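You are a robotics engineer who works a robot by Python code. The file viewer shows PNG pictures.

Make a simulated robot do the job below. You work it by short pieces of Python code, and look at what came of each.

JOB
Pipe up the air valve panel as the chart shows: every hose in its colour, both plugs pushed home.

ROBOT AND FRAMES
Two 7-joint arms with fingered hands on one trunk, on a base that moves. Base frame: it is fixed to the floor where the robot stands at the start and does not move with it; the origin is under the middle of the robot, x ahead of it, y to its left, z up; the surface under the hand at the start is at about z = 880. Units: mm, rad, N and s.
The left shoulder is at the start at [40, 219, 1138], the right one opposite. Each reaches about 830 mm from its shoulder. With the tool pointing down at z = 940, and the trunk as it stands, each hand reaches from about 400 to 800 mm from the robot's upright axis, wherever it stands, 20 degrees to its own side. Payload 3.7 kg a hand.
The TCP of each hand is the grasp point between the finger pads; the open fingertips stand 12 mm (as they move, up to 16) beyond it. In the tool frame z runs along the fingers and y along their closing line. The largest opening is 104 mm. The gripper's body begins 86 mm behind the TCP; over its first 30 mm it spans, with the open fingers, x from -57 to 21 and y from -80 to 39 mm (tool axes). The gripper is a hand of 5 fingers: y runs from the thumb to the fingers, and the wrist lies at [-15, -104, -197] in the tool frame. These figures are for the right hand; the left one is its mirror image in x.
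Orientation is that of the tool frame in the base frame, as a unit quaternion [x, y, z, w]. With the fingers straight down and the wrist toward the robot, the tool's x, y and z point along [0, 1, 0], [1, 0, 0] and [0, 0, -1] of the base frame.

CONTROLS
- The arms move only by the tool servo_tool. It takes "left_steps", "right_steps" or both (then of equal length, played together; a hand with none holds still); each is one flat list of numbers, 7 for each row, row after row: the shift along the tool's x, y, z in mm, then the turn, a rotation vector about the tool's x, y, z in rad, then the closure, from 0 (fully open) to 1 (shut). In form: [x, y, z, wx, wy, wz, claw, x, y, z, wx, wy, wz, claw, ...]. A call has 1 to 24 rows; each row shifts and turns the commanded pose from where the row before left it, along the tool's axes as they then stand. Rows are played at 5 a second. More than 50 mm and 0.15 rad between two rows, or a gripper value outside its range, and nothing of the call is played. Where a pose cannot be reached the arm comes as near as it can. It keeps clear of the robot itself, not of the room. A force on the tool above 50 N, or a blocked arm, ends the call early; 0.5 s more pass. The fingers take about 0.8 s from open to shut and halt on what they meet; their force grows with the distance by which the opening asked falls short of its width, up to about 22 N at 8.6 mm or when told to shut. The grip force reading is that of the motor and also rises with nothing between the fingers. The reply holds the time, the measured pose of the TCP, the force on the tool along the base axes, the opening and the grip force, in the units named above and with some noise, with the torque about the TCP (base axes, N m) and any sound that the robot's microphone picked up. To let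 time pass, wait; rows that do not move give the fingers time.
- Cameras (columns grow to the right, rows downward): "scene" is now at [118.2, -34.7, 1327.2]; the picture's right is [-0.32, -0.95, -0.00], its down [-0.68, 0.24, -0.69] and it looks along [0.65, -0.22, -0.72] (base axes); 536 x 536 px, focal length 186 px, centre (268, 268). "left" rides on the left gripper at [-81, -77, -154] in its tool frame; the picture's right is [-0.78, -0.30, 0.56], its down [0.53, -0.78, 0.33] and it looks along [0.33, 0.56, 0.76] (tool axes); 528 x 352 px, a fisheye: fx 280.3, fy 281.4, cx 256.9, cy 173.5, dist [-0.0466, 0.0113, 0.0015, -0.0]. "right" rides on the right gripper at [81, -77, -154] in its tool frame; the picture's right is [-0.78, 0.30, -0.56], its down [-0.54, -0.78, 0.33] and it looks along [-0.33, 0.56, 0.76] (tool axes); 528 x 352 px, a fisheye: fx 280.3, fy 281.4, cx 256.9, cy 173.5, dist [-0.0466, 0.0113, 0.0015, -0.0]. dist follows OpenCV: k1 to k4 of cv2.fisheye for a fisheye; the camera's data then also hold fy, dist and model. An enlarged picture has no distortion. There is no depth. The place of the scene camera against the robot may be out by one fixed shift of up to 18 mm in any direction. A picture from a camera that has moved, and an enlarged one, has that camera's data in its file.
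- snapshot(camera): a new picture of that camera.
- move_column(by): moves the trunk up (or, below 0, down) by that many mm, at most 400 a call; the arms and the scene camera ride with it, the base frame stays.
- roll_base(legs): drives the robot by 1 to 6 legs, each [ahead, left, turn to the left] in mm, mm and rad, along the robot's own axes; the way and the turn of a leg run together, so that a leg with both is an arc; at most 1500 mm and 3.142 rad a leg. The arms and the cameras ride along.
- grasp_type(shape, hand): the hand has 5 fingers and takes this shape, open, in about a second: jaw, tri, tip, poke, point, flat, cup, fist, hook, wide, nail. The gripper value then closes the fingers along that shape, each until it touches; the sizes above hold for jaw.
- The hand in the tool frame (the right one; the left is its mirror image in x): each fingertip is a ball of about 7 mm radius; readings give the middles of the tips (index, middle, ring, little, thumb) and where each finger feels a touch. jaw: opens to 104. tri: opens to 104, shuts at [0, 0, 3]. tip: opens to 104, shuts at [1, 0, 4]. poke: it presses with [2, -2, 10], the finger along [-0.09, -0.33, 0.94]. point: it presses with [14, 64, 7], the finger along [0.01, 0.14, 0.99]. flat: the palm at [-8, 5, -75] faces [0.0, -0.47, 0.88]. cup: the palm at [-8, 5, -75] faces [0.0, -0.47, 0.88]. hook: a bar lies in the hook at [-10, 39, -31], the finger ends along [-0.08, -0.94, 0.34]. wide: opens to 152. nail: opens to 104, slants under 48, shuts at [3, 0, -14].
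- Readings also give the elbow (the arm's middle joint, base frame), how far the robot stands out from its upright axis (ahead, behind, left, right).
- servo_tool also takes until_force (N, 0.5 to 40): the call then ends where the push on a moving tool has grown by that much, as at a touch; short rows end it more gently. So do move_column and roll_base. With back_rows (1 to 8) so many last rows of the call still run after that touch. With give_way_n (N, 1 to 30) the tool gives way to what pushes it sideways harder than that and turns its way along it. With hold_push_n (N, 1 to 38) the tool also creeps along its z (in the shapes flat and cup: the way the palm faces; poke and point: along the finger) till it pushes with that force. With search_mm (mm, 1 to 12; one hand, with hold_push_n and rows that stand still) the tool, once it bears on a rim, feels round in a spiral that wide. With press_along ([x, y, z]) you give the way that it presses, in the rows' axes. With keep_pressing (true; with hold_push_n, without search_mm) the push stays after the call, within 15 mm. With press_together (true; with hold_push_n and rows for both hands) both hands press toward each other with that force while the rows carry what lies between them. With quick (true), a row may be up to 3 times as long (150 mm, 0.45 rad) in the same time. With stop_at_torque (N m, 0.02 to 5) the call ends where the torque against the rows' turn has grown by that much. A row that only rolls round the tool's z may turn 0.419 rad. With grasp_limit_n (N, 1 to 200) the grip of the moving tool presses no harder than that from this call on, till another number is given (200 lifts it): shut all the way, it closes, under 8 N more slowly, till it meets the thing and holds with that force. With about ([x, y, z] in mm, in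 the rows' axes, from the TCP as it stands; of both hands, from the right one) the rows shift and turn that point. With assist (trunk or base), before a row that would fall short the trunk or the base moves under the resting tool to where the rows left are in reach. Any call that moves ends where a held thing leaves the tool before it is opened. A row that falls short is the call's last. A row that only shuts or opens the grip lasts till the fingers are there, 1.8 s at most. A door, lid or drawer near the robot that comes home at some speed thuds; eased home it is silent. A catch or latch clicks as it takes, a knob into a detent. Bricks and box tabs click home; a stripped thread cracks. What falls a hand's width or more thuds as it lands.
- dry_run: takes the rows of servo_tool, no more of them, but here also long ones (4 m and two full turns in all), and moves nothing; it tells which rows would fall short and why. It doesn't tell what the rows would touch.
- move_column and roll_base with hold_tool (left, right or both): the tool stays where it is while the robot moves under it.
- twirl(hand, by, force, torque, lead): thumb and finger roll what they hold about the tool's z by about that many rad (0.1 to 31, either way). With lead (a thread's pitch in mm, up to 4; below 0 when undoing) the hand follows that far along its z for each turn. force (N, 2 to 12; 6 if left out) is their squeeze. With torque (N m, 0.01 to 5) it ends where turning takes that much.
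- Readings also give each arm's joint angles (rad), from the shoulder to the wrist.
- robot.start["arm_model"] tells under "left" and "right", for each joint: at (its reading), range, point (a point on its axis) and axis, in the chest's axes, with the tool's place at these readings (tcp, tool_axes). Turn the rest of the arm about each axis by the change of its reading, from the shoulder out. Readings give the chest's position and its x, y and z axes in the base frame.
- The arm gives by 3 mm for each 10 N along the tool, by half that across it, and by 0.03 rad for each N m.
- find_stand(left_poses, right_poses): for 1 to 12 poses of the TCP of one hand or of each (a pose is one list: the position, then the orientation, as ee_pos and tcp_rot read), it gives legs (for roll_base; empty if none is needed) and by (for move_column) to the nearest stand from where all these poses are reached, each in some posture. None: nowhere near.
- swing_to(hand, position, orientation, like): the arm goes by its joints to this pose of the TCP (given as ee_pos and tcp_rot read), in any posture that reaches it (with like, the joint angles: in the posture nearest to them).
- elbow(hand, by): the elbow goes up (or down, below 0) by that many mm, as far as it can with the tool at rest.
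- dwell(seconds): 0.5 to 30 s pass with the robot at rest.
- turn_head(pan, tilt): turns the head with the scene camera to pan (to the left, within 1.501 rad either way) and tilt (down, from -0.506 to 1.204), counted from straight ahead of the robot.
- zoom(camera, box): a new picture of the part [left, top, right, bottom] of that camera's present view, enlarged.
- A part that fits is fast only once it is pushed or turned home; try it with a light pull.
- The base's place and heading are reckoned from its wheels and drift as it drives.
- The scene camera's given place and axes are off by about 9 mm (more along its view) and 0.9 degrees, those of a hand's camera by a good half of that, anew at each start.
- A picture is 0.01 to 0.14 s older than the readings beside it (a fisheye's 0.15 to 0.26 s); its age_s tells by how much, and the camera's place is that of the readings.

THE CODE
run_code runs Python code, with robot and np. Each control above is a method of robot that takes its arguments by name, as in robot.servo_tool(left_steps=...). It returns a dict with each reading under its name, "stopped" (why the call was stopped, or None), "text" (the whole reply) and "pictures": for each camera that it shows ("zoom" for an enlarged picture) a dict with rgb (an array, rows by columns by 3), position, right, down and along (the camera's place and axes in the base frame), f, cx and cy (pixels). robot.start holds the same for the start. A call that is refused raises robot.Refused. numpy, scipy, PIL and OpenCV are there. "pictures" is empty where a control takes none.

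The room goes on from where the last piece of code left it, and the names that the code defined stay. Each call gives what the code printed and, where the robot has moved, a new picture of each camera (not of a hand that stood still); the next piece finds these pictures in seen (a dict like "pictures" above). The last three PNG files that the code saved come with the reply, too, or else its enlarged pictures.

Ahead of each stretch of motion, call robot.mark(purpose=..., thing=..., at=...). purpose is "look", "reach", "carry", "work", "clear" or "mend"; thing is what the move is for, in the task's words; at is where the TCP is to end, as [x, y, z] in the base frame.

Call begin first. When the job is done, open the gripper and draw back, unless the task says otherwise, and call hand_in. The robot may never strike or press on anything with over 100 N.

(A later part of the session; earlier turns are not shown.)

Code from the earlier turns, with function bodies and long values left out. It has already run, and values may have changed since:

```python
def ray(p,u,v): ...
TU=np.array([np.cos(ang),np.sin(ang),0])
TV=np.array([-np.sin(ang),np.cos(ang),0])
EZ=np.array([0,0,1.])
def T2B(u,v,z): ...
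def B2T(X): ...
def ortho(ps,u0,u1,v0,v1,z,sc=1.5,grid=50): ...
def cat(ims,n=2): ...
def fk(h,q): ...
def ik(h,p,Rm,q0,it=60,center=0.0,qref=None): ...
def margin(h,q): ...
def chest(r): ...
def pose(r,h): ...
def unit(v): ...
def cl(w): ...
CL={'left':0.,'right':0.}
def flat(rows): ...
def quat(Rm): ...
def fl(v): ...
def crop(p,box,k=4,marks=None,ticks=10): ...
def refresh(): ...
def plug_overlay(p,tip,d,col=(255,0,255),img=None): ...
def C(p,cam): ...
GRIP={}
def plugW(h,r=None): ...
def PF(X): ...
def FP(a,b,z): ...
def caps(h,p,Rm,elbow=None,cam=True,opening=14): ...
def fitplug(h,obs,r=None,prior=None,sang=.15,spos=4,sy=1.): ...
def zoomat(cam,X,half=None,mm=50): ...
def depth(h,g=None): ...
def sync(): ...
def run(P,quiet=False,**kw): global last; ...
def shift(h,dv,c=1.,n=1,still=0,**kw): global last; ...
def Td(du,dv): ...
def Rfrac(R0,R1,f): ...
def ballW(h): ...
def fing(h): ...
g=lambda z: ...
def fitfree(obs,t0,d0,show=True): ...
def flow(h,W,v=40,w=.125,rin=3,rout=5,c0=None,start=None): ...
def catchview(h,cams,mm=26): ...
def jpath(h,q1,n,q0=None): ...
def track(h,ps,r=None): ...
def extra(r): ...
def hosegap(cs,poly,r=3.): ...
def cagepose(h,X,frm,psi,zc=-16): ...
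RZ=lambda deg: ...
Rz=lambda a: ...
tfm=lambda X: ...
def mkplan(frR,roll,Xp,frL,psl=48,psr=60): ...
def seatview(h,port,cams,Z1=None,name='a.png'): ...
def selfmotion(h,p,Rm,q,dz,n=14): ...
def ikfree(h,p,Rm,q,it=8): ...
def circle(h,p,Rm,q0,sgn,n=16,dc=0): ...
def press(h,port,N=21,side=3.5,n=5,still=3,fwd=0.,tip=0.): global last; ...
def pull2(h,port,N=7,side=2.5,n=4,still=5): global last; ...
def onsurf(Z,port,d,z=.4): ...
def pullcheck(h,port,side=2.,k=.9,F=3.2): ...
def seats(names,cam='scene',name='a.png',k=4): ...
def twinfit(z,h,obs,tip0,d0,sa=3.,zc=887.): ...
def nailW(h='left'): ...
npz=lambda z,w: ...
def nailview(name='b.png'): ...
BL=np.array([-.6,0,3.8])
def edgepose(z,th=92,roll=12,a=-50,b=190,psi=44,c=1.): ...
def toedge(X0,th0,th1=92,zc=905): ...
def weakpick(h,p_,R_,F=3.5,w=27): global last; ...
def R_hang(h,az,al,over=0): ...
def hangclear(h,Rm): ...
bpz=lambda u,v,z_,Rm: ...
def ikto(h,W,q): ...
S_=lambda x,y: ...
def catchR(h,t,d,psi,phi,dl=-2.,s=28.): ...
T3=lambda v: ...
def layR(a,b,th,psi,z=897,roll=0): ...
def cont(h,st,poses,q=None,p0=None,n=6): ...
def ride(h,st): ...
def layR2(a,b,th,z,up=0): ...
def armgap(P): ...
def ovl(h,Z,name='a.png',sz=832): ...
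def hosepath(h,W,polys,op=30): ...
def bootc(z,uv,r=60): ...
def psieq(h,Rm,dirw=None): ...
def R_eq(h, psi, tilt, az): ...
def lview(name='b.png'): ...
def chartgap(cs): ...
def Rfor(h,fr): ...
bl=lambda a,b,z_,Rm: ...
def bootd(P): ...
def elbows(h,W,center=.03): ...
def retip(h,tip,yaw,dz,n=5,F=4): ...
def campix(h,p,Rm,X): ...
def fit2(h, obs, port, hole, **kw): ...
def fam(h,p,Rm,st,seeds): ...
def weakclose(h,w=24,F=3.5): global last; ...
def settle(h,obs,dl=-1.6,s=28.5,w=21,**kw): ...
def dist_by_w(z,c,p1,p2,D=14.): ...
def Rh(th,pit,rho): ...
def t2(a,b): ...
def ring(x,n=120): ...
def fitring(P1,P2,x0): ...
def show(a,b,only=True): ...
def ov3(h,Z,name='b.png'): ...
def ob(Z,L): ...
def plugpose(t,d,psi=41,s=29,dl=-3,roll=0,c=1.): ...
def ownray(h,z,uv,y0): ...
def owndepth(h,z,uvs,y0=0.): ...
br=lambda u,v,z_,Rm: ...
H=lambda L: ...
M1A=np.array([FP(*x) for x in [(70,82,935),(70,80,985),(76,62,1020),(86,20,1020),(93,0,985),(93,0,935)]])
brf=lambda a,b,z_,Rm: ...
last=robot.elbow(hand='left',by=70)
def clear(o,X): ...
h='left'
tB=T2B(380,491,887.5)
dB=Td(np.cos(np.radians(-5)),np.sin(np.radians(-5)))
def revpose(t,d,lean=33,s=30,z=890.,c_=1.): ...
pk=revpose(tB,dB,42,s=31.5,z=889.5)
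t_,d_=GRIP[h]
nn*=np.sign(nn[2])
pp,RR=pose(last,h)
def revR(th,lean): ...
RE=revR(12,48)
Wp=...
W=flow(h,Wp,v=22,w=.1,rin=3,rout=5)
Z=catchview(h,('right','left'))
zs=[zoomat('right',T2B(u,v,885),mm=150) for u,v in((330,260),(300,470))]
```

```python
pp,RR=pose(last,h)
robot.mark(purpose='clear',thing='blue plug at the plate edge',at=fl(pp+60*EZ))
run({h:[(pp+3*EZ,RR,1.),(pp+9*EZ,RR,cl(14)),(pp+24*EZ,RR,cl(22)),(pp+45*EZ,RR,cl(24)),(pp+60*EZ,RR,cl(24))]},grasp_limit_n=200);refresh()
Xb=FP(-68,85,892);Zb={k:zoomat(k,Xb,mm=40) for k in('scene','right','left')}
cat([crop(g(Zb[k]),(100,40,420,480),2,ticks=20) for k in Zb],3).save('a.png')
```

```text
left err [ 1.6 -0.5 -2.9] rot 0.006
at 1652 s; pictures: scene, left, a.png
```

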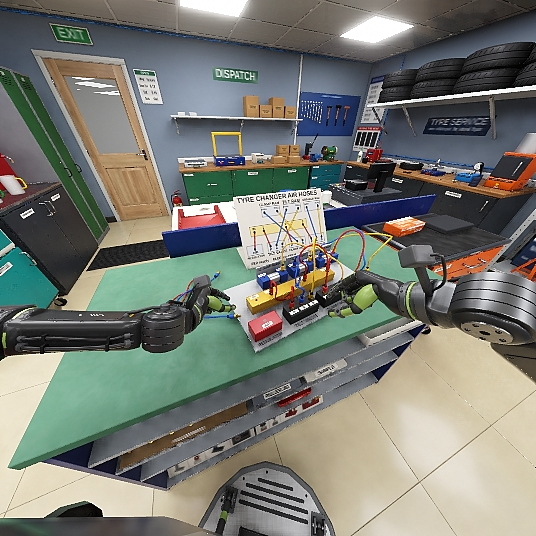

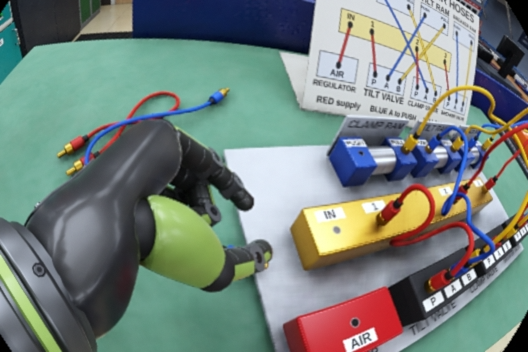

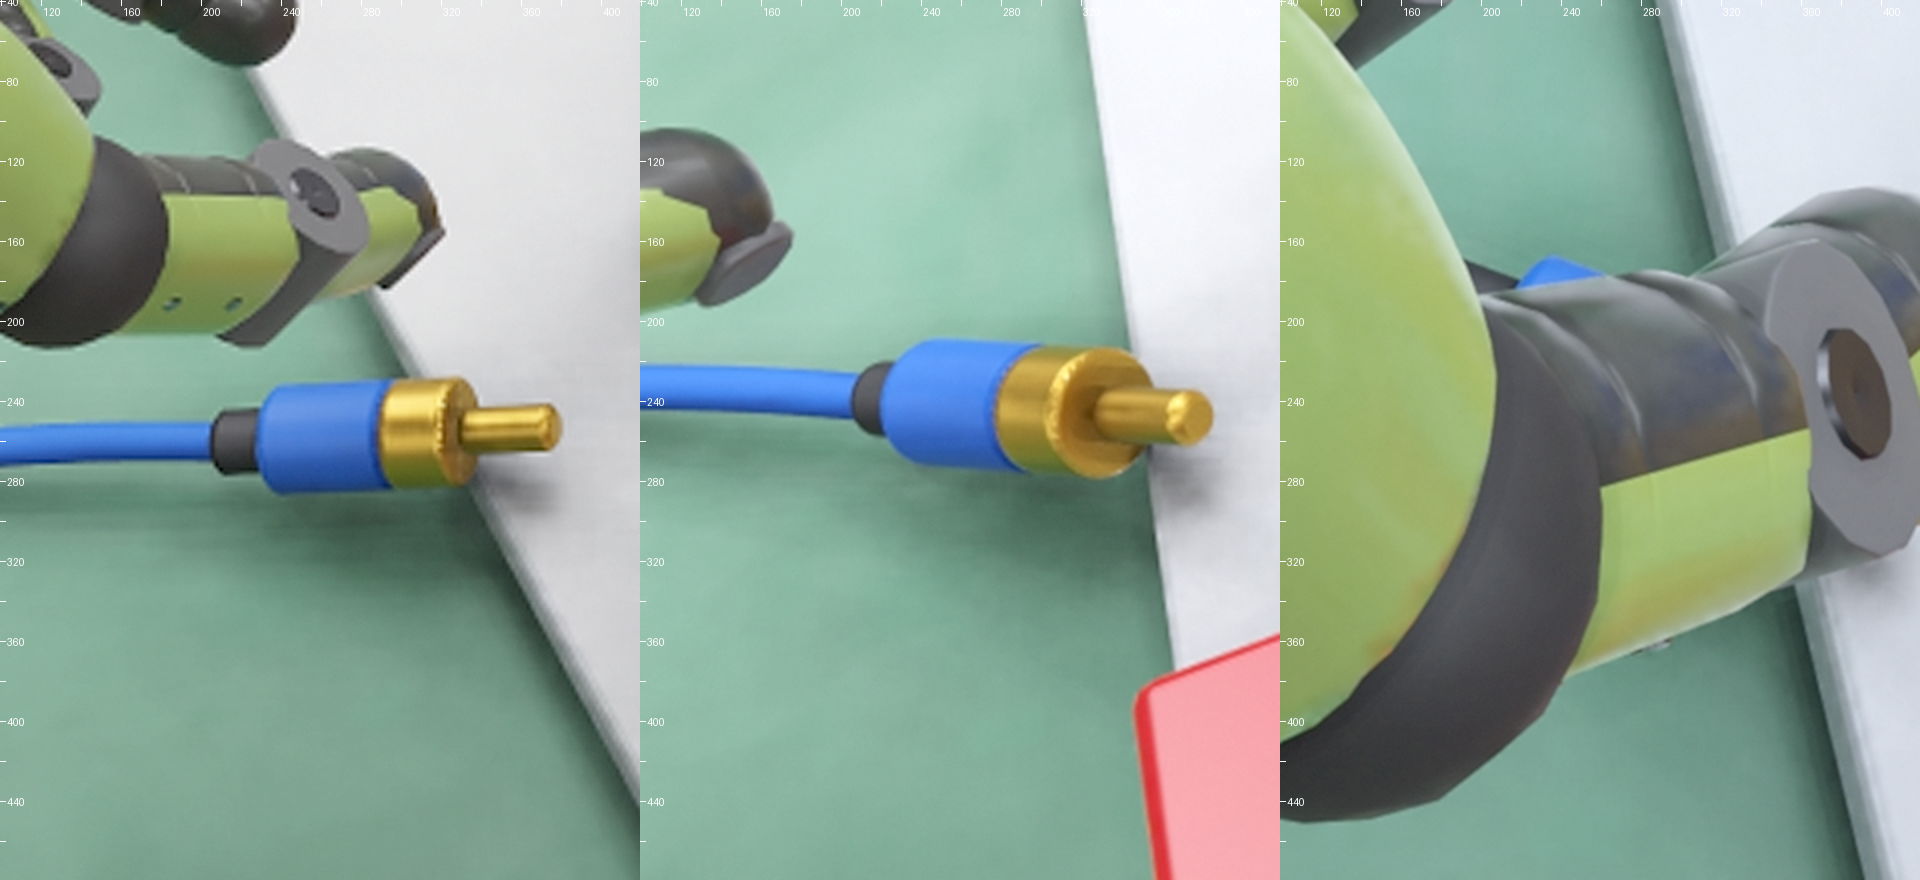

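```python
tw,dw_=fitfree([(Zb['scene'],'scene',0,(377,253),.4),(Zb['scene'],'scene',47,(206,261),.4),(Zb['right'],'right',0,(378,249),.8),(Zb['right'],'right',47,(211,239),.8)],FP(-42,85,900),Td(1,-.1))
print(np.degrees(np.arctan2(dw_@TV,dw_@TU)),np.degrees(np.arcsin(dw_[2])),[PF(tw-s_*dw_).round(1) for s_ in(14,22,30,40)])
for k,uvs in(('scene',[(295,222),(420,442)]),('right',[(322,40),(367,372)])):
    o_=[]
    for uv in uvs:
        o,d_=ray(C(Zb[k],k),*uv);o_.append(PF(o+d_*(888.5-o[2])/d_[2]).round(1))
    print(k,o_)
Zc={k:zoomat(k,T2B(320,260,890),mm=150) for k in('scene','right')}
cat([crop(g(Zc[k]),(0,0,520,520),2,ticks=20) for k in Zc],2).resize((1872,936)).save('a.png')
```

```text
tip [-45.8  71.1 901.4] dir [ 0.8 -0.6  0.2] res [ 0.2  0.  -0.2 -0.2 -0.2 -0.1  0.3  0.3]
-26.885128054908332 11.503290054851876 [array([-57. ,  79. , 898.6]), array([-63.4,  83.6, 897. ]), array([-69.8,  88.1, 895.4]), array([-77.7,  93.8, 893.4])]
scene [array([-57.7, 101.2, 888.5]), array([-55.9,  23.4, 888.5])]
right [array([-56. , 149.6, 888.5]), array([-55.9,  51.2, 888.5])]
at 1652 s; pictures: a.png
```

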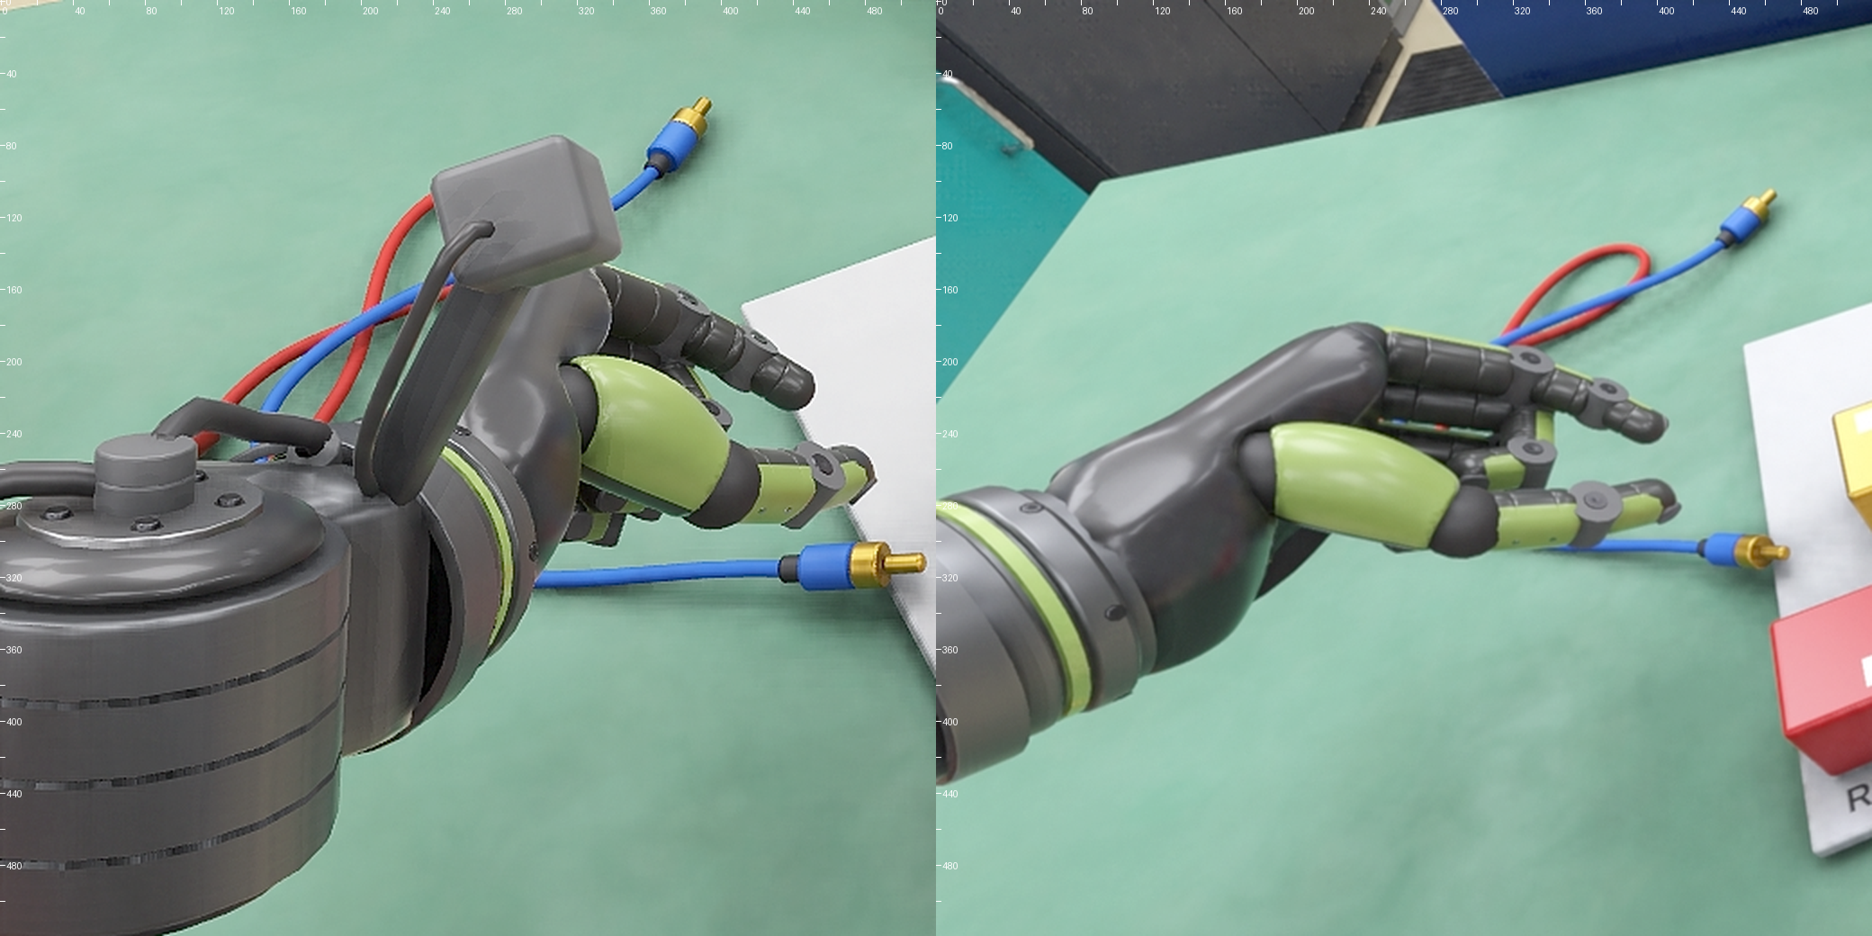

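```python
c,Cm=chest(last);print(np.round(last['left_joint angles'],2))
pk=plugpose(tw,dw_,46,s=31,dl=0,roll=-10);cs=caps(h,*pk[:2],opening=20)
print(PF(pk[0]+pk[1]@BL).round(1),[PF(pk[0]+pk[1]@np.array(x)).round(1) for x in((0,17,4.5),(0,-17,3.1))],[round(min(x[2],y[2])-r) for x,y,r in cs[6:]],B2T(cs[-2][0]).round(),B2T(cs[-1][0]).round())
for up in(0,45):
  for seed in((.6,1.35,-.9,1.8,-.7,1.2,.3),(.8,.9,-.9,1.2,-.7,1.5,0)):
    q1,e,er=ik(h,Cm.T@(pk[0]+up*EZ-c),Cm.T@pk[1],np.array(seed),it=80,center=0.);print(up,q1.round(2),round(e,1),round(margin(h,q1),2),B2T(c+Cm@fk(h,q1)[2][3]).round())
J=jpath(h,q1,10);print([B2T(a).round().astype(int).tolist() for a,b,_ in J]);print([round(min(min(x[2],y[2])-r for x,y,r in caps(h,a,b,opening=30))) for a,b,_ in J]);hosepath(h,J,[M1A],op=24);print(min(armgap({h:J})))
```

```text
[ 1.3  1.2 -1.7  2.4  0.2 -1.2  2.6]
[-70.8  88.2 895.1] [array([-79.3,  73.7, 892.3]), array([-61.9, 102.2, 898.9])] [917, 933, 950, 916, 932, 952, 959, 931, 963, 911, 924] [277. 336. 933.] [277. 336. 933.]
0 [ 1.   0.8 -0.9  1.2 -1.1  1.8  0.1] 0.0 0.21 [ 106.  111. 1049.]
0 [ 1.   0.8 -1.1  1.2 -1.   1.8  0. ] 0.0 0.26 [ 102.  116. 1063.]
45 [ 1.   0.8 -0.9  1.2 -1.   1.8  0.2] 0.0 0.17 [ 101.  116. 1064.]
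45 [ 1.1  0.8 -1.1  1.2 -0.9  1.8  0.1] 0.0 0.23 [  96.  121. 1080.]
[[466, 188, 984], [503, 188, 1006], [527, 184, 1021], [539, 181, 1027], [541, 179, 1024], [534, 179, 1014], [517, 181, 997], [491, 184, 978], [456, 186, 958], [413, 185, 943]]
[969, 986, 997, 1002, 1000, 993, 980, 966, 946, 929]
[[  74   39   18    9    6   11   29   53   83  122]
 [ 984 1011 1030 1036 1024  999  980  968  962  956]]
161
at 1652 s; pictures: none, as the robot has not moved
```

```python
pre=pk[0]+62*EZ-38*TU
q1,e,er=ik(h,Cm.T@(pre-c),Cm.T@pk[1],np.array((1.05,.8,-1.1,1.2,-.9,1.8,.1)),it=80,center=0.);print(q1.round(2),round(margin(h,q1),2))
J=jpath(h,q1,10);hosepath(h,J,[M1A],op=24)
robot.mark(purpose='reach',thing='blue plug, firm grip at the plate edge',at=fl(pk[0]))
last=robot.swing_to(hand='left',position=fl(pre),orientation=quat(pk[1]),like=[float(x) for x in q1]);print(last['stopped'],extra(last));sync();c,Cm=chest(last)
print(np.round(last['left_joint angles'],2),B2T(np.array(last['left_elbow'])))
W=flow(h,[(pk[0]+34*EZ-8*TU,pk[1],cl(22)),(pk[0]+16*EZ,pk[1],cl(21))],v=16,rin=1,rout=3);run({h:W});fing(h);refresh()
Xb=tw-25*dw_;Zb={k:zoomat(k,Xb,mm=32) for k in('scene','right','left')}
cat([crop(g(dict(z,rgb=np.array(plug_overlay(C(z,k),tw,dw_,col=(0,255,255))))),(100,40,420,480),2,ticks=20) for k,z in Zb.items()],3).save('a.png')
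```

```text
[ 1.1  0.9 -1.1  1.3 -0.9  1.8  0.1] 0.2
[[  78   45   27   20   21   31   53   83  117  160]
 [ 984 1011 1032 1039 1031 1006  988  979  975  973]]
None []
[ 1.1  0.9 -1.1  1.3 -0.9  1.8  0.1] [  63.4  113.4 1098. ]
   left err [-0.2 -0.7 -1.1] rot 0.005
  left tips [-0.9, 17.7, 3.7]  [0.7, -19.7, 3.3] touch None w 22.7 ff 0.1 F [-1.4, 0.0, -0.4]
at 1658 s; pictures: scene, left, a.png
```

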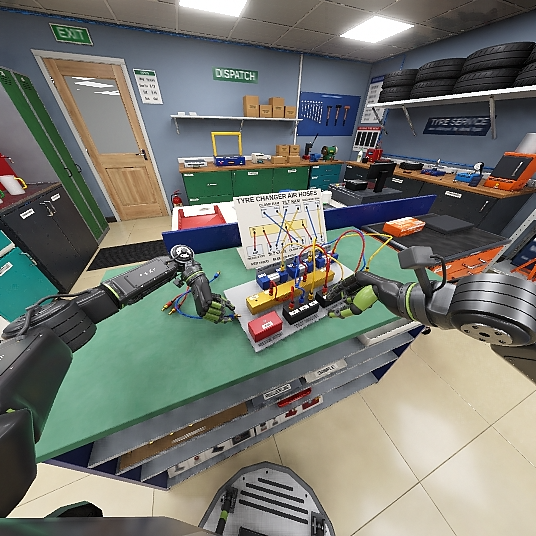

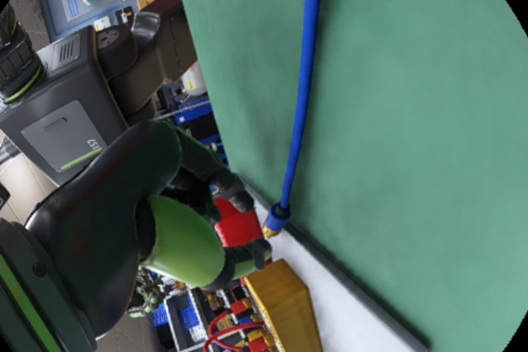

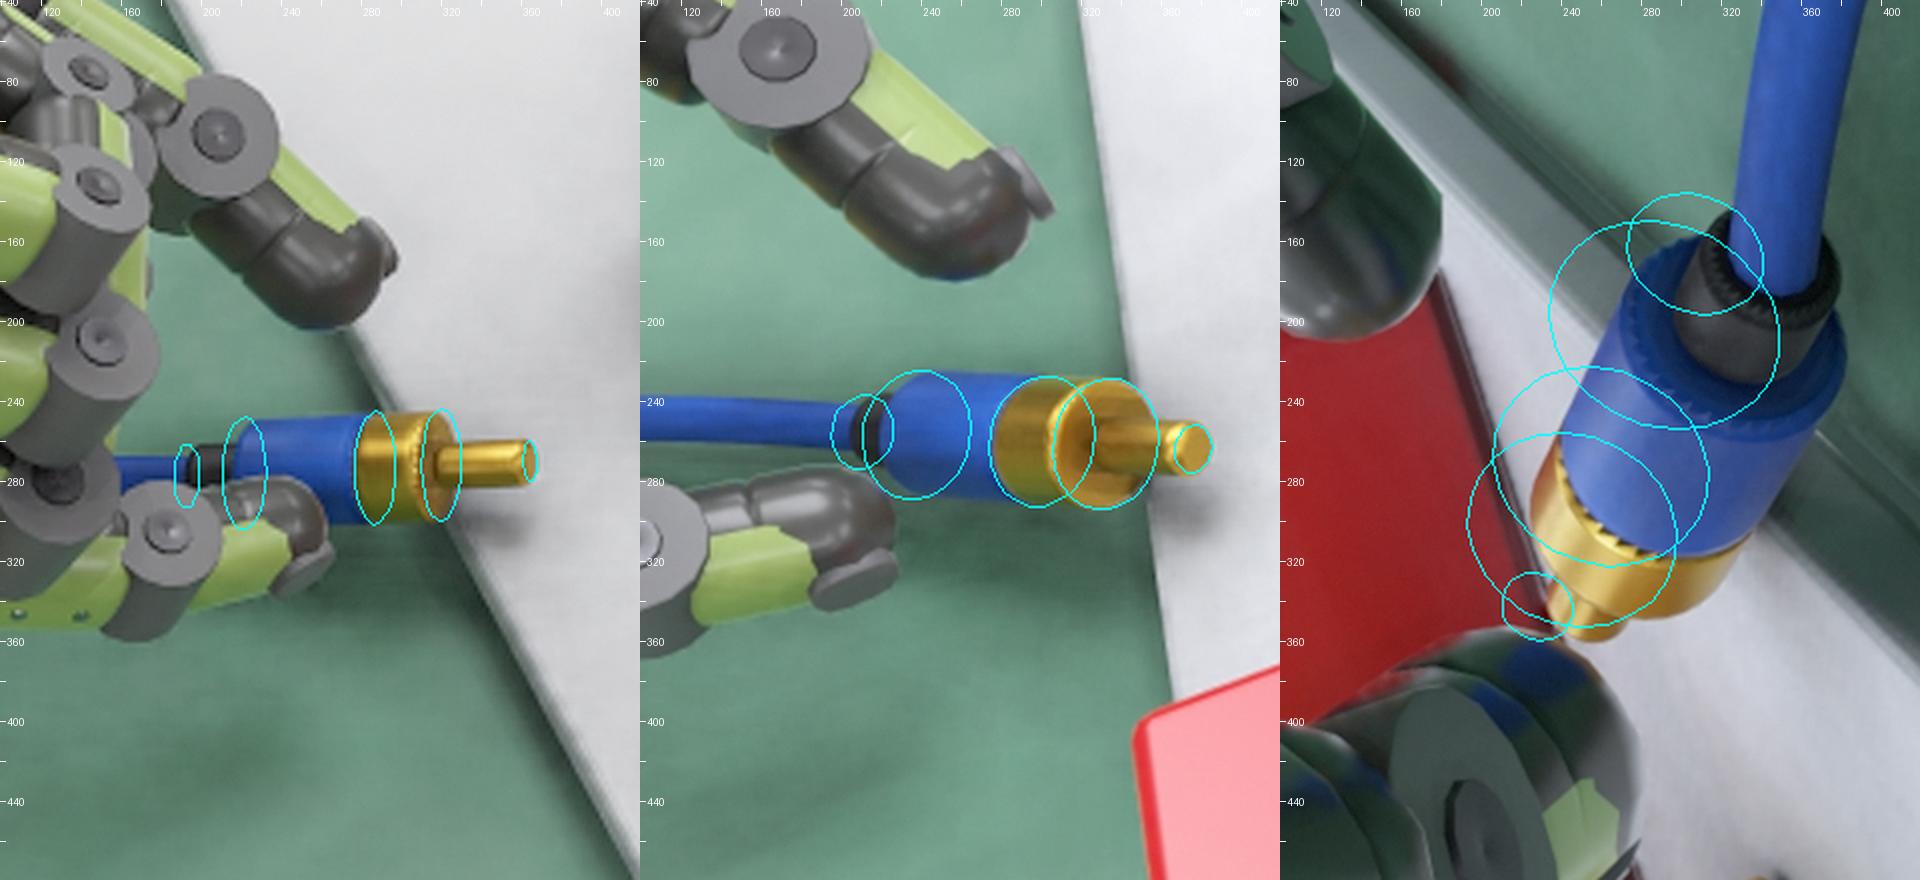

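```python
tw,dw_=fitfree([(Zb['scene'],'scene',0,(363,270),.5),(Zb['scene'],'scene',47,(196,276),.5),(Zb['right'],'right',0,(375,263),1.),(Zb['right'],'right',47,(219,255),1.),(Zb['left'],'left',47,(345,174),.4),(Zb['left'],'left',40,(325,207),.4),(Zb['left'],'left',22.5,(288,277),.4),(Zb['left'],'left',0,(256,345),.4)],tw,dw_)
print(np.degrees(np.arctan2(dw_@TV,dw_@TU)),np.degrees(np.arcsin(dw_[2])),[PF(tw-s_*dw_).round(1) for s_ in(14,22,30,40)])
pk=plugpose(tw,dw_,46,s=31,dl=0,roll=-10);cs=caps(h,*pk[:2],opening=20)
print(PF(pk[0]+pk[1]@BL).round(1),[PF(pk[0]+pk[1]@np.array(x)).round(1) for x in((0,17,4.5),(0,-17,3.1))],[round(min(x[2],y[2])-r) for x,y,r in cs[6:]],cont(h,(c,Cm),[pk[:2]]))
```

```text
tip [-45.3  73.4 898.9] dir [ 0.8 -0.6  0.2] res [ 0.5 -0.2 -0.7 -0.6  1.7 -0.3  0.6 -1.  -0.7  0.3  0.5 -0.6  1.  -1.5
 -1.2  0.4]
-28.045574235520466 11.761205637501261 [array([-56.3,  81.5, 896. ]), array([-62.6,  86.2, 894.4]), array([-68.9,  90.9, 892.8]), array([-76.8,  96.7, 890.7])]
[-70.   91.  892.5] [array([-78.7,  76.7, 889.7]), array([-60.8, 104.9, 896.3])] [914, 930, 947, 913, 929, 950, 956, 928, 960, 907, 920] ([0.29], array([ 1.2,  0.8, -1.4,  1.1, -0.8,  1.7, -0.1]))
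at 1658 s; pictures: none, as the robot has not moved
```

```python
pk=plugpose(tw,dw_,46,s=31.5,dl=.2,roll=-11);up_=unit(np.cross(dw_,np.cross(EZ,dw_)))
run({h:[(pk[0]+u*EZ,pk[1],cl(19.5)) for u in(12,7,3.5,1,0,0)]},until_force=2.5);print(PF(ballW(h)),B2T(np.array(last['left_elbow'])))
pp,RR=pose(last,h);GRIP[h]=(RR.T@(tw-pp),RR.T@dw_);depth(h);Z=catchview(h,('right','left'))
```

```text
left err [ 0.6 -1.3  0.6] rot 0.001
[-69.9  90.  893.2] [ 103.3  117.4 1071.1]
   left depth offset 0.7 (+ is outward), grip 30.2 from tip, y -1.1
  left tips [-0.6, 17.2, 5.3]  [-0.7, -17.4, 3.4] touch None w 17.5 ff 0.0 F [-1.0, 0.6, -0.7]
at 1660 s; pictures: scene, left, a.png
```

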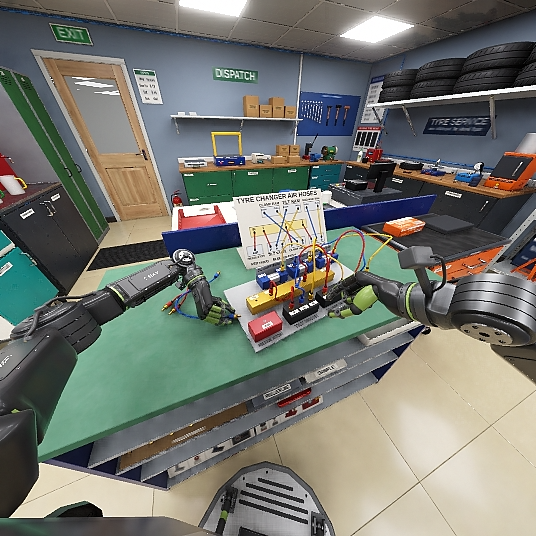

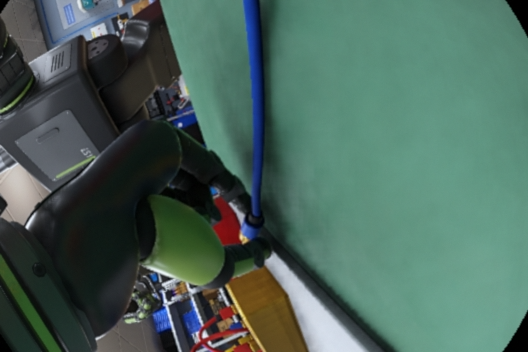

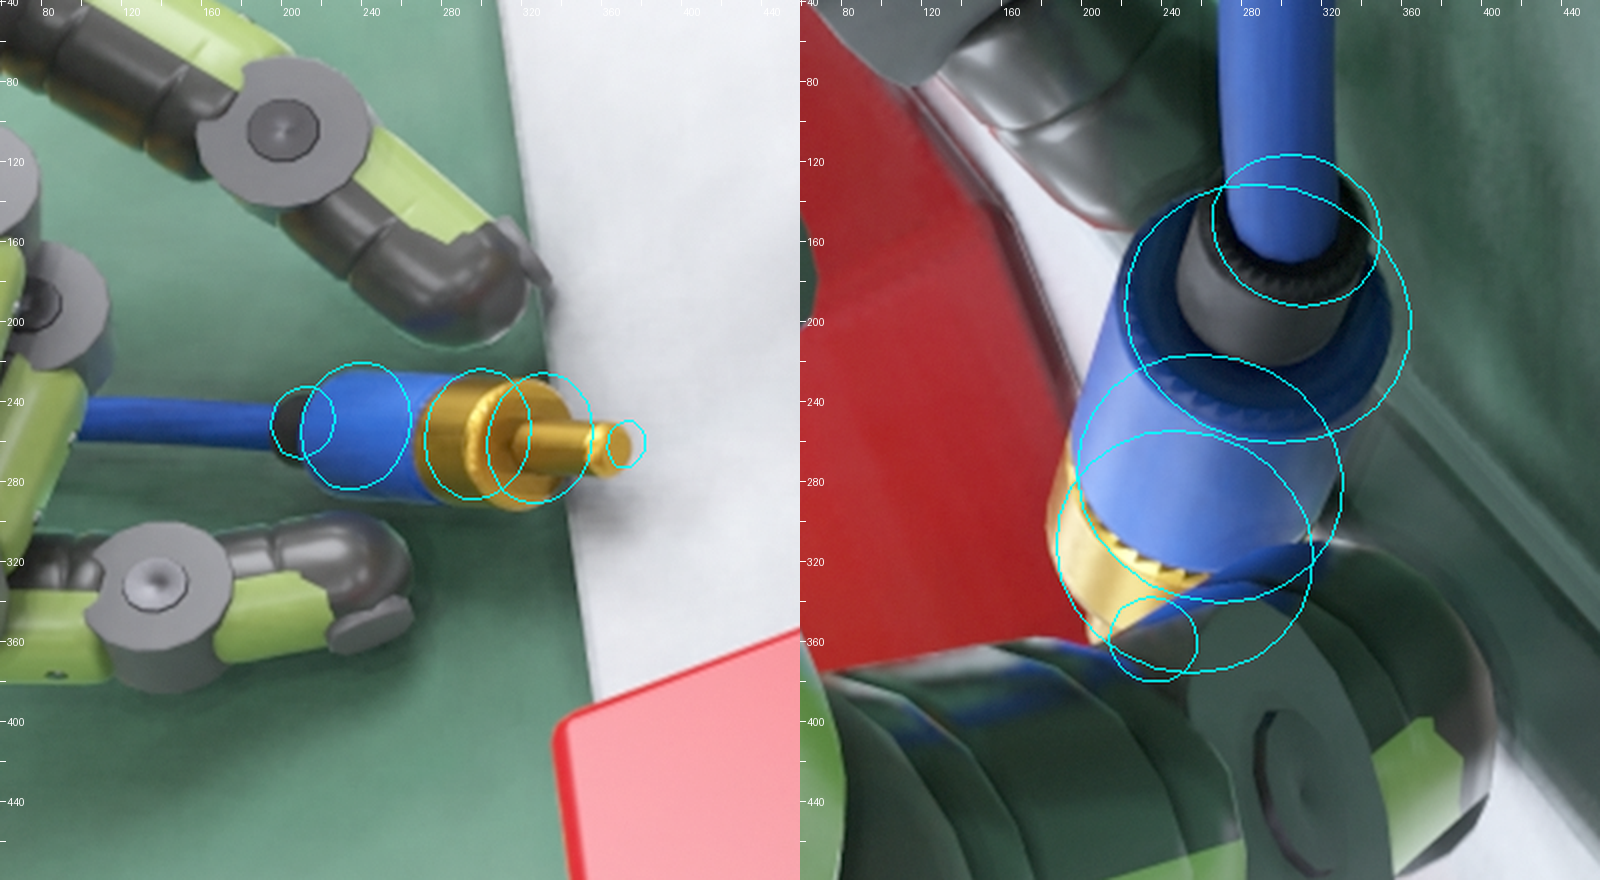

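```python
for y_ in(-.5,.5): owndepth(h,Z['left'],[(302,156),(287,194),(256,270)],y0=y_)
```

```text
[0.5, 0.2, -0.4] [array([-12.1,  -0.5,  -6.7]), array([-6.7, -0.5, -1.7]), array([ 5.5, -0.5,  9.2])]
[1.2, 0.9, 0.3] [array([-11.2,   0.5,  -4.8]), array([-5.6,  0.5,  0.3]), array([ 6.7,  0.5, 11.3])]
at 1660 s; pictures: none, as the robot has not moved
```

```python
dl0,s0,y0,n_=depth(h);pp,RR=pose(last,h)
last=robot.servo_tool(left_steps=flat([[*(.9*n_),0,0,0,cl(19.5)],[0,0,0,0,0,0,cl(19.5)],[0,0,0,0,0,0,1.]]),grasp_limit_n=8);sync();CL[h]=1.;print(PF(ballW(h)));Z=catchview(h,('right','left'))
```

```text
left depth offset 0.7 (+ is outward), grip 30.2 from tip, y -1.1
[-69.9  91.1 892. ]
  left tips [-1.7, 9.0, 5.2]  [1.2, -14.1, 3.2] touch [[-0.8, 4.6, 5.3], None, None, None, [0.7, -9.9, 5.1]] w 7.0 ff 3.5 F [0.3, -0.3, 1.0]
at 1662 s; pictures: scene, left, a.png
```

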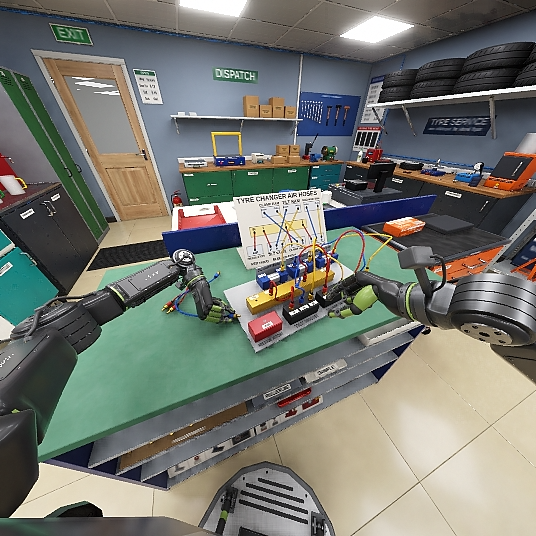

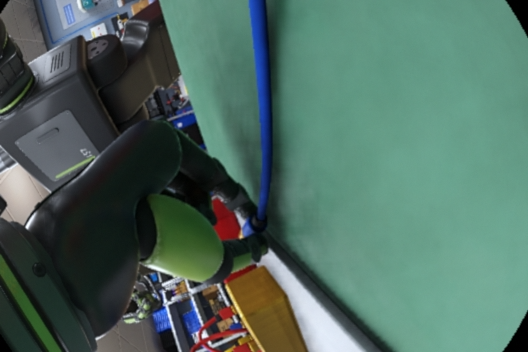

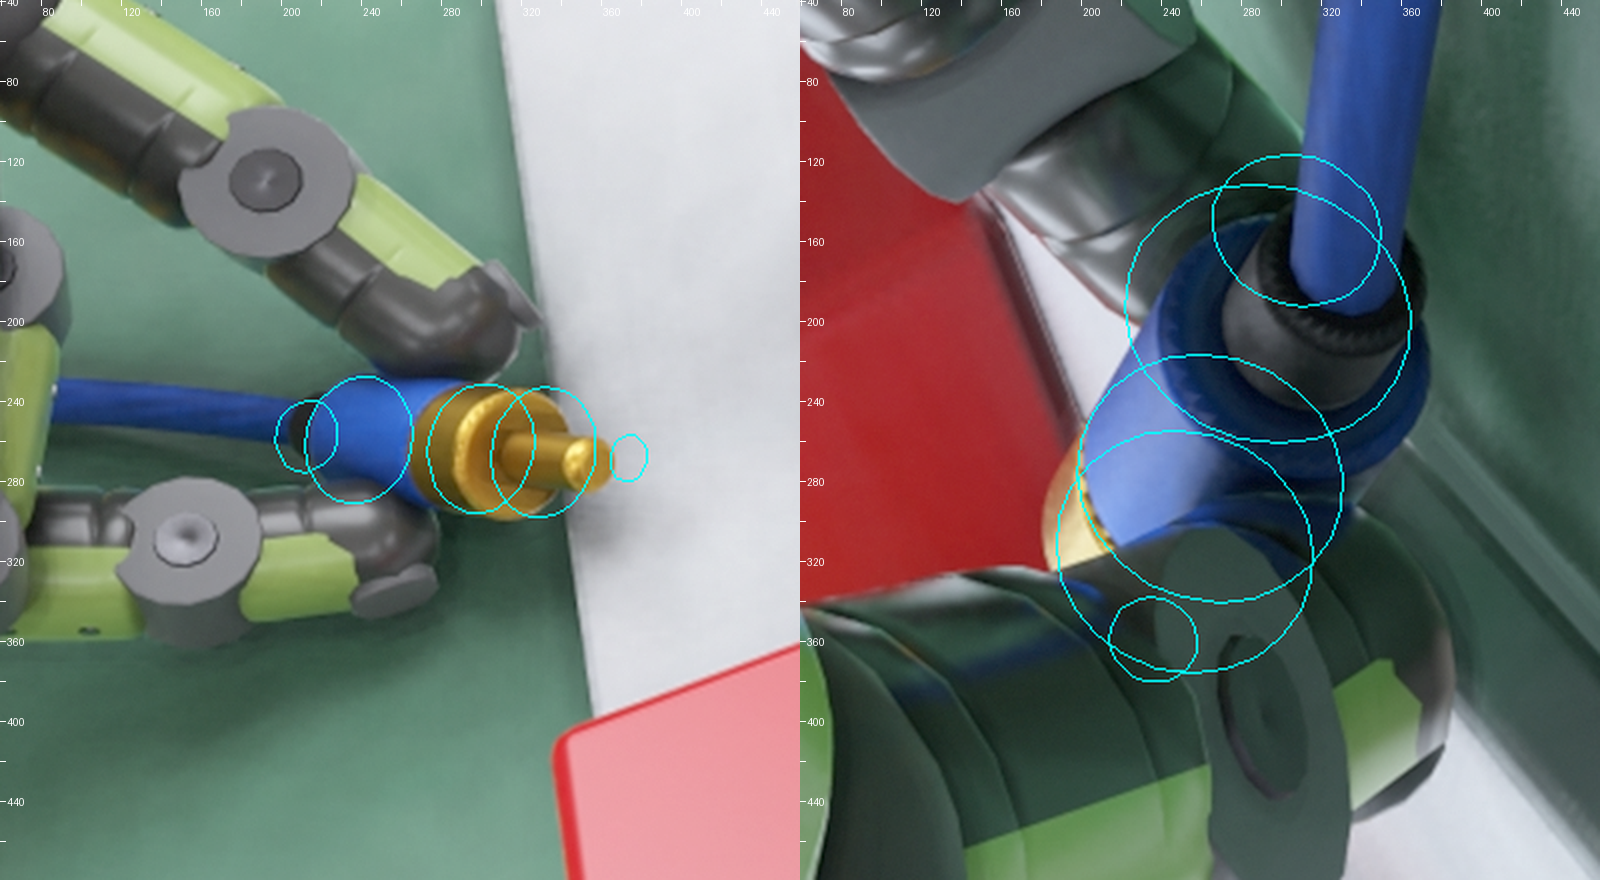

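```python
owndepth(h,Z['left'],[(331,181),(309,214),(255,285)],y0=-2.5)
fitplug(h,[(Z['left'],'left',47,(331,181)),(Z['left'],'left',40,(309,214)),(Z['left'],'left',22.5,(255,285)),(Z['right'],'right',0,(355+5,272-2)),(Z['right'],'right',40,(240+3,258-2))],sy=1,spos=4,sang=.3);depth(h)
tw,dw_=plugW(h);print(PF(tw),np.degrees(np.arctan2(dw_@TV,dw_@TU)),np.degrees(np.arcsin(dw_[2])),[PF(tw-s_*dw_).round(1) for s_ in(14,30,40)]);print(last['text'][:700])
```

```text
[3.2, 2.1, -1.2] [array([-12.3,  -2.5,  -3.1]), array([-7.1, -2.5,  0.4]), array([ 5.4, -2.5,  7.9])]
left tip [23.4  0.6 22.7] centre [-0.3 -2.   4.5] y0 -2.6 psi 52.3 side 4.9 res/sigma [-0.1 -0.3 -0.2 -0.5  0.1 -0.6  0.  -0.1  0.4 -0.8]
   left depth offset 0.3 (+ is outward), grip 30.5 from tip, y -2.0
[-47.1  72.8 901. ] -34.304740035665006 16.9245425484214 [array([-57. ,  81.9, 896.9]), array([-68.2,  92.3, 892.2]), array([-75.2,  98.8, 889.3])]
t: 1661.4
left_ee_pos: [774.8, -345.7, 895.0]
left_tcp_rot: [0.818, -0.326, 0.469, 0.073]
left_ft_force: [0.3, -0.3, 1.0]
left_mean force: [-0.2, 0.06, 1.28]
left_torque: [0.01, 0.01, 0.02]
left_grip_width: 7.0
left_finger_force: 3.5
left_shape: tip
left_fingertips: [[-1.7, 9.0, 5.2], [8.7, -4.0, -52.6], [25.4, -6.9, -61.3], [35.9, -7.7, -65.9], [1.2, -14.1, 3.2]]
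left_touch: [[-0.8, 4.6, 5.3], -, -, -, [0.7, -9.9, 5.1]]
left_joint angles: [1.045, 0.798, -1.114, 1.147, -0.969, 1.742, -0.005]
left_elbow: [457.3, -352.2, 1071.1]
right_ee_pos: [929.0, -574.2, 1069.4]
right_tcp_rot: [0.346, 0.871, 0.13, -0.325]
right_ft_force: [0.3, 0.1, -0.3]
right_mean force: [0.03, 0.22, -0.02]
right_torque:
at 1662 s; pictures: none, as the robot has not moved
```

```python
dl0,s0,y0,n_=depth(h);pp,RR=pose(last,h)
shift(h,RR@(.4*n_+np.array([0,-1.2,0])),c=cl(17.5),n=1,still=2);print(PF(ballW(h)));pp,RR=pose(last,h);GRIP[h]=(RR.T@(tw-pp),RR.T@dw_);Z=catchview(h,('right','left'))
```

```text
left depth offset 0.3 (+ is outward), grip 30.5 from tip, y -2.0
[-70.1  90.6 892.3]
  left tips [-0.4, 15.7, 3.6]  [1.0, -17.9, 2.7] touch [None, None, None, None, [-3.1, -22.3, 12.3]] w 16.4 ff 0.2 F [-0.1, 0.4, 0.2]
at 1664 s; pictures: scene, left, a.png
```

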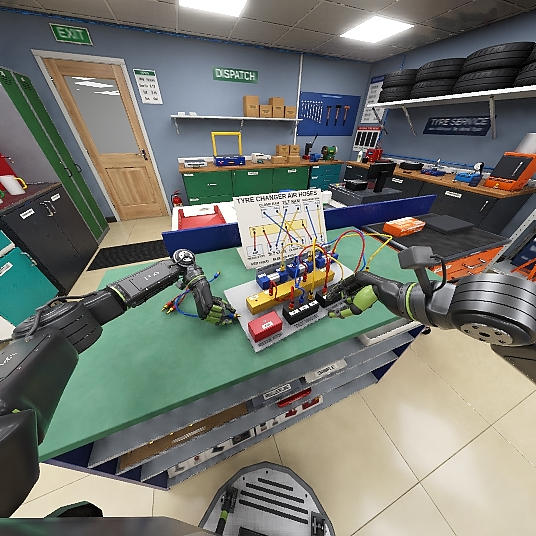

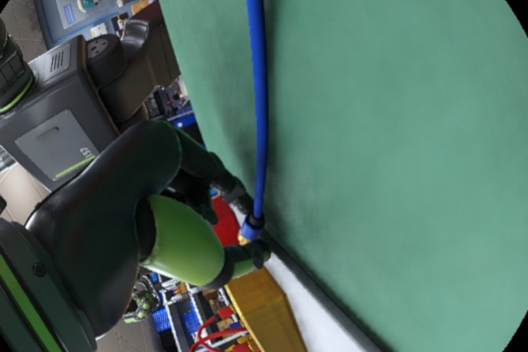

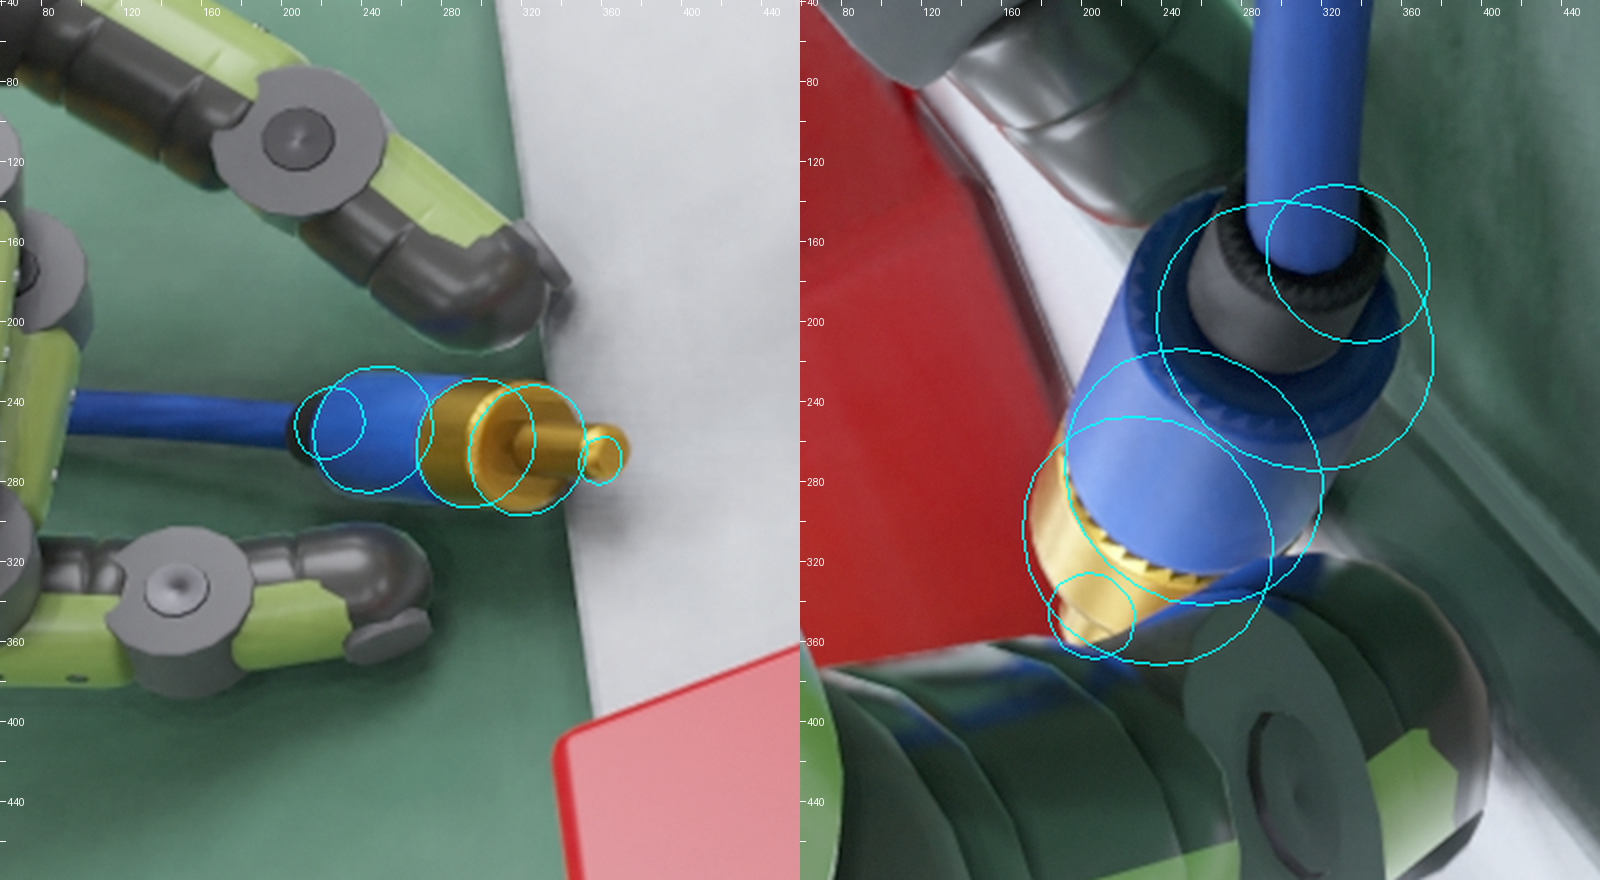

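```python
fitplug(h,[(Z['left'],'left',47,(311,160)),(Z['left'],'left',40,(292,198)),(Z['left'],'left',22.5,(251,272)),(Z['right'],'right',0,(363+3,263)),(Z['right'],'right',40,(243+3,257))],sy=2,spos=4,sang=.3);depth(h);tw,dw_=plugW(h)
pk=plugpose(tw,dw_,45.5,s=32,dl=-.5,roll=-11);B_=pk[0]+pk[1]@BL;R2=RZ(13)@pk[1];p2=B_-R2@BL
print(PF(B_),PF(ballW(h)),[PF(p2+R2@np.array(x)).round(1) for x in((-3.1,-20.5,12.3),(-3.5,16,13.7))])
pp,RR=pose(last,h);print(PF(pp+RR@np.array([-3.1,-22.3,12.3])))
run({h:[(pp+(p2-pp)*f+.8*EZ*(f<.9),Rfrac(RR,R2,f),cl(17.5)) for f in(.3,.65,1,1)]},until_force=2.5);print(PF(ballW(h)))
pp,RR=pose(last,h);GRIP[h]=(RR.T@(tw-pp),RR.T@dw_);depth(h);Z=catchview(h,('right','left'))
```

```text
left tip [24.9 -1.1 23.4] centre [ 1.2 -1.8  5.1] y0 -1.1 psi 52.3 side 1.2 res/sigma [ 0.4  0.5  0.3  0.2 -0.1  0.7  0.   0.1 -0.5  0.5]
   left depth offset -0.1 (+ is outward), grip 32.2 from tip, y -1.8
[-69.   91.5 892.2] [-70.1  90.6 892.3] [array([-54.9, 108.7, 889.9]), array([-67.7,  75.3, 882.3])]
[-52.3 106.6 889.7]
   left err [-0.4  2.  -0.3] rot 0.008
[-69.5  93.5 891.9]
   left depth offset -0.6 (+ is outward), grip 33.6 from tip, y 0.7
  left tips [-0.6, 15.6, 4.3]  [0.6, -16.7, 2.2] touch [None, None, None, None, [-2.8, -18.3, 12.3]] w 20.8 ff 0.0 F [0.1, 0.0, 1.1]
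at 1665 s; pictures: scene, left, a.png
```

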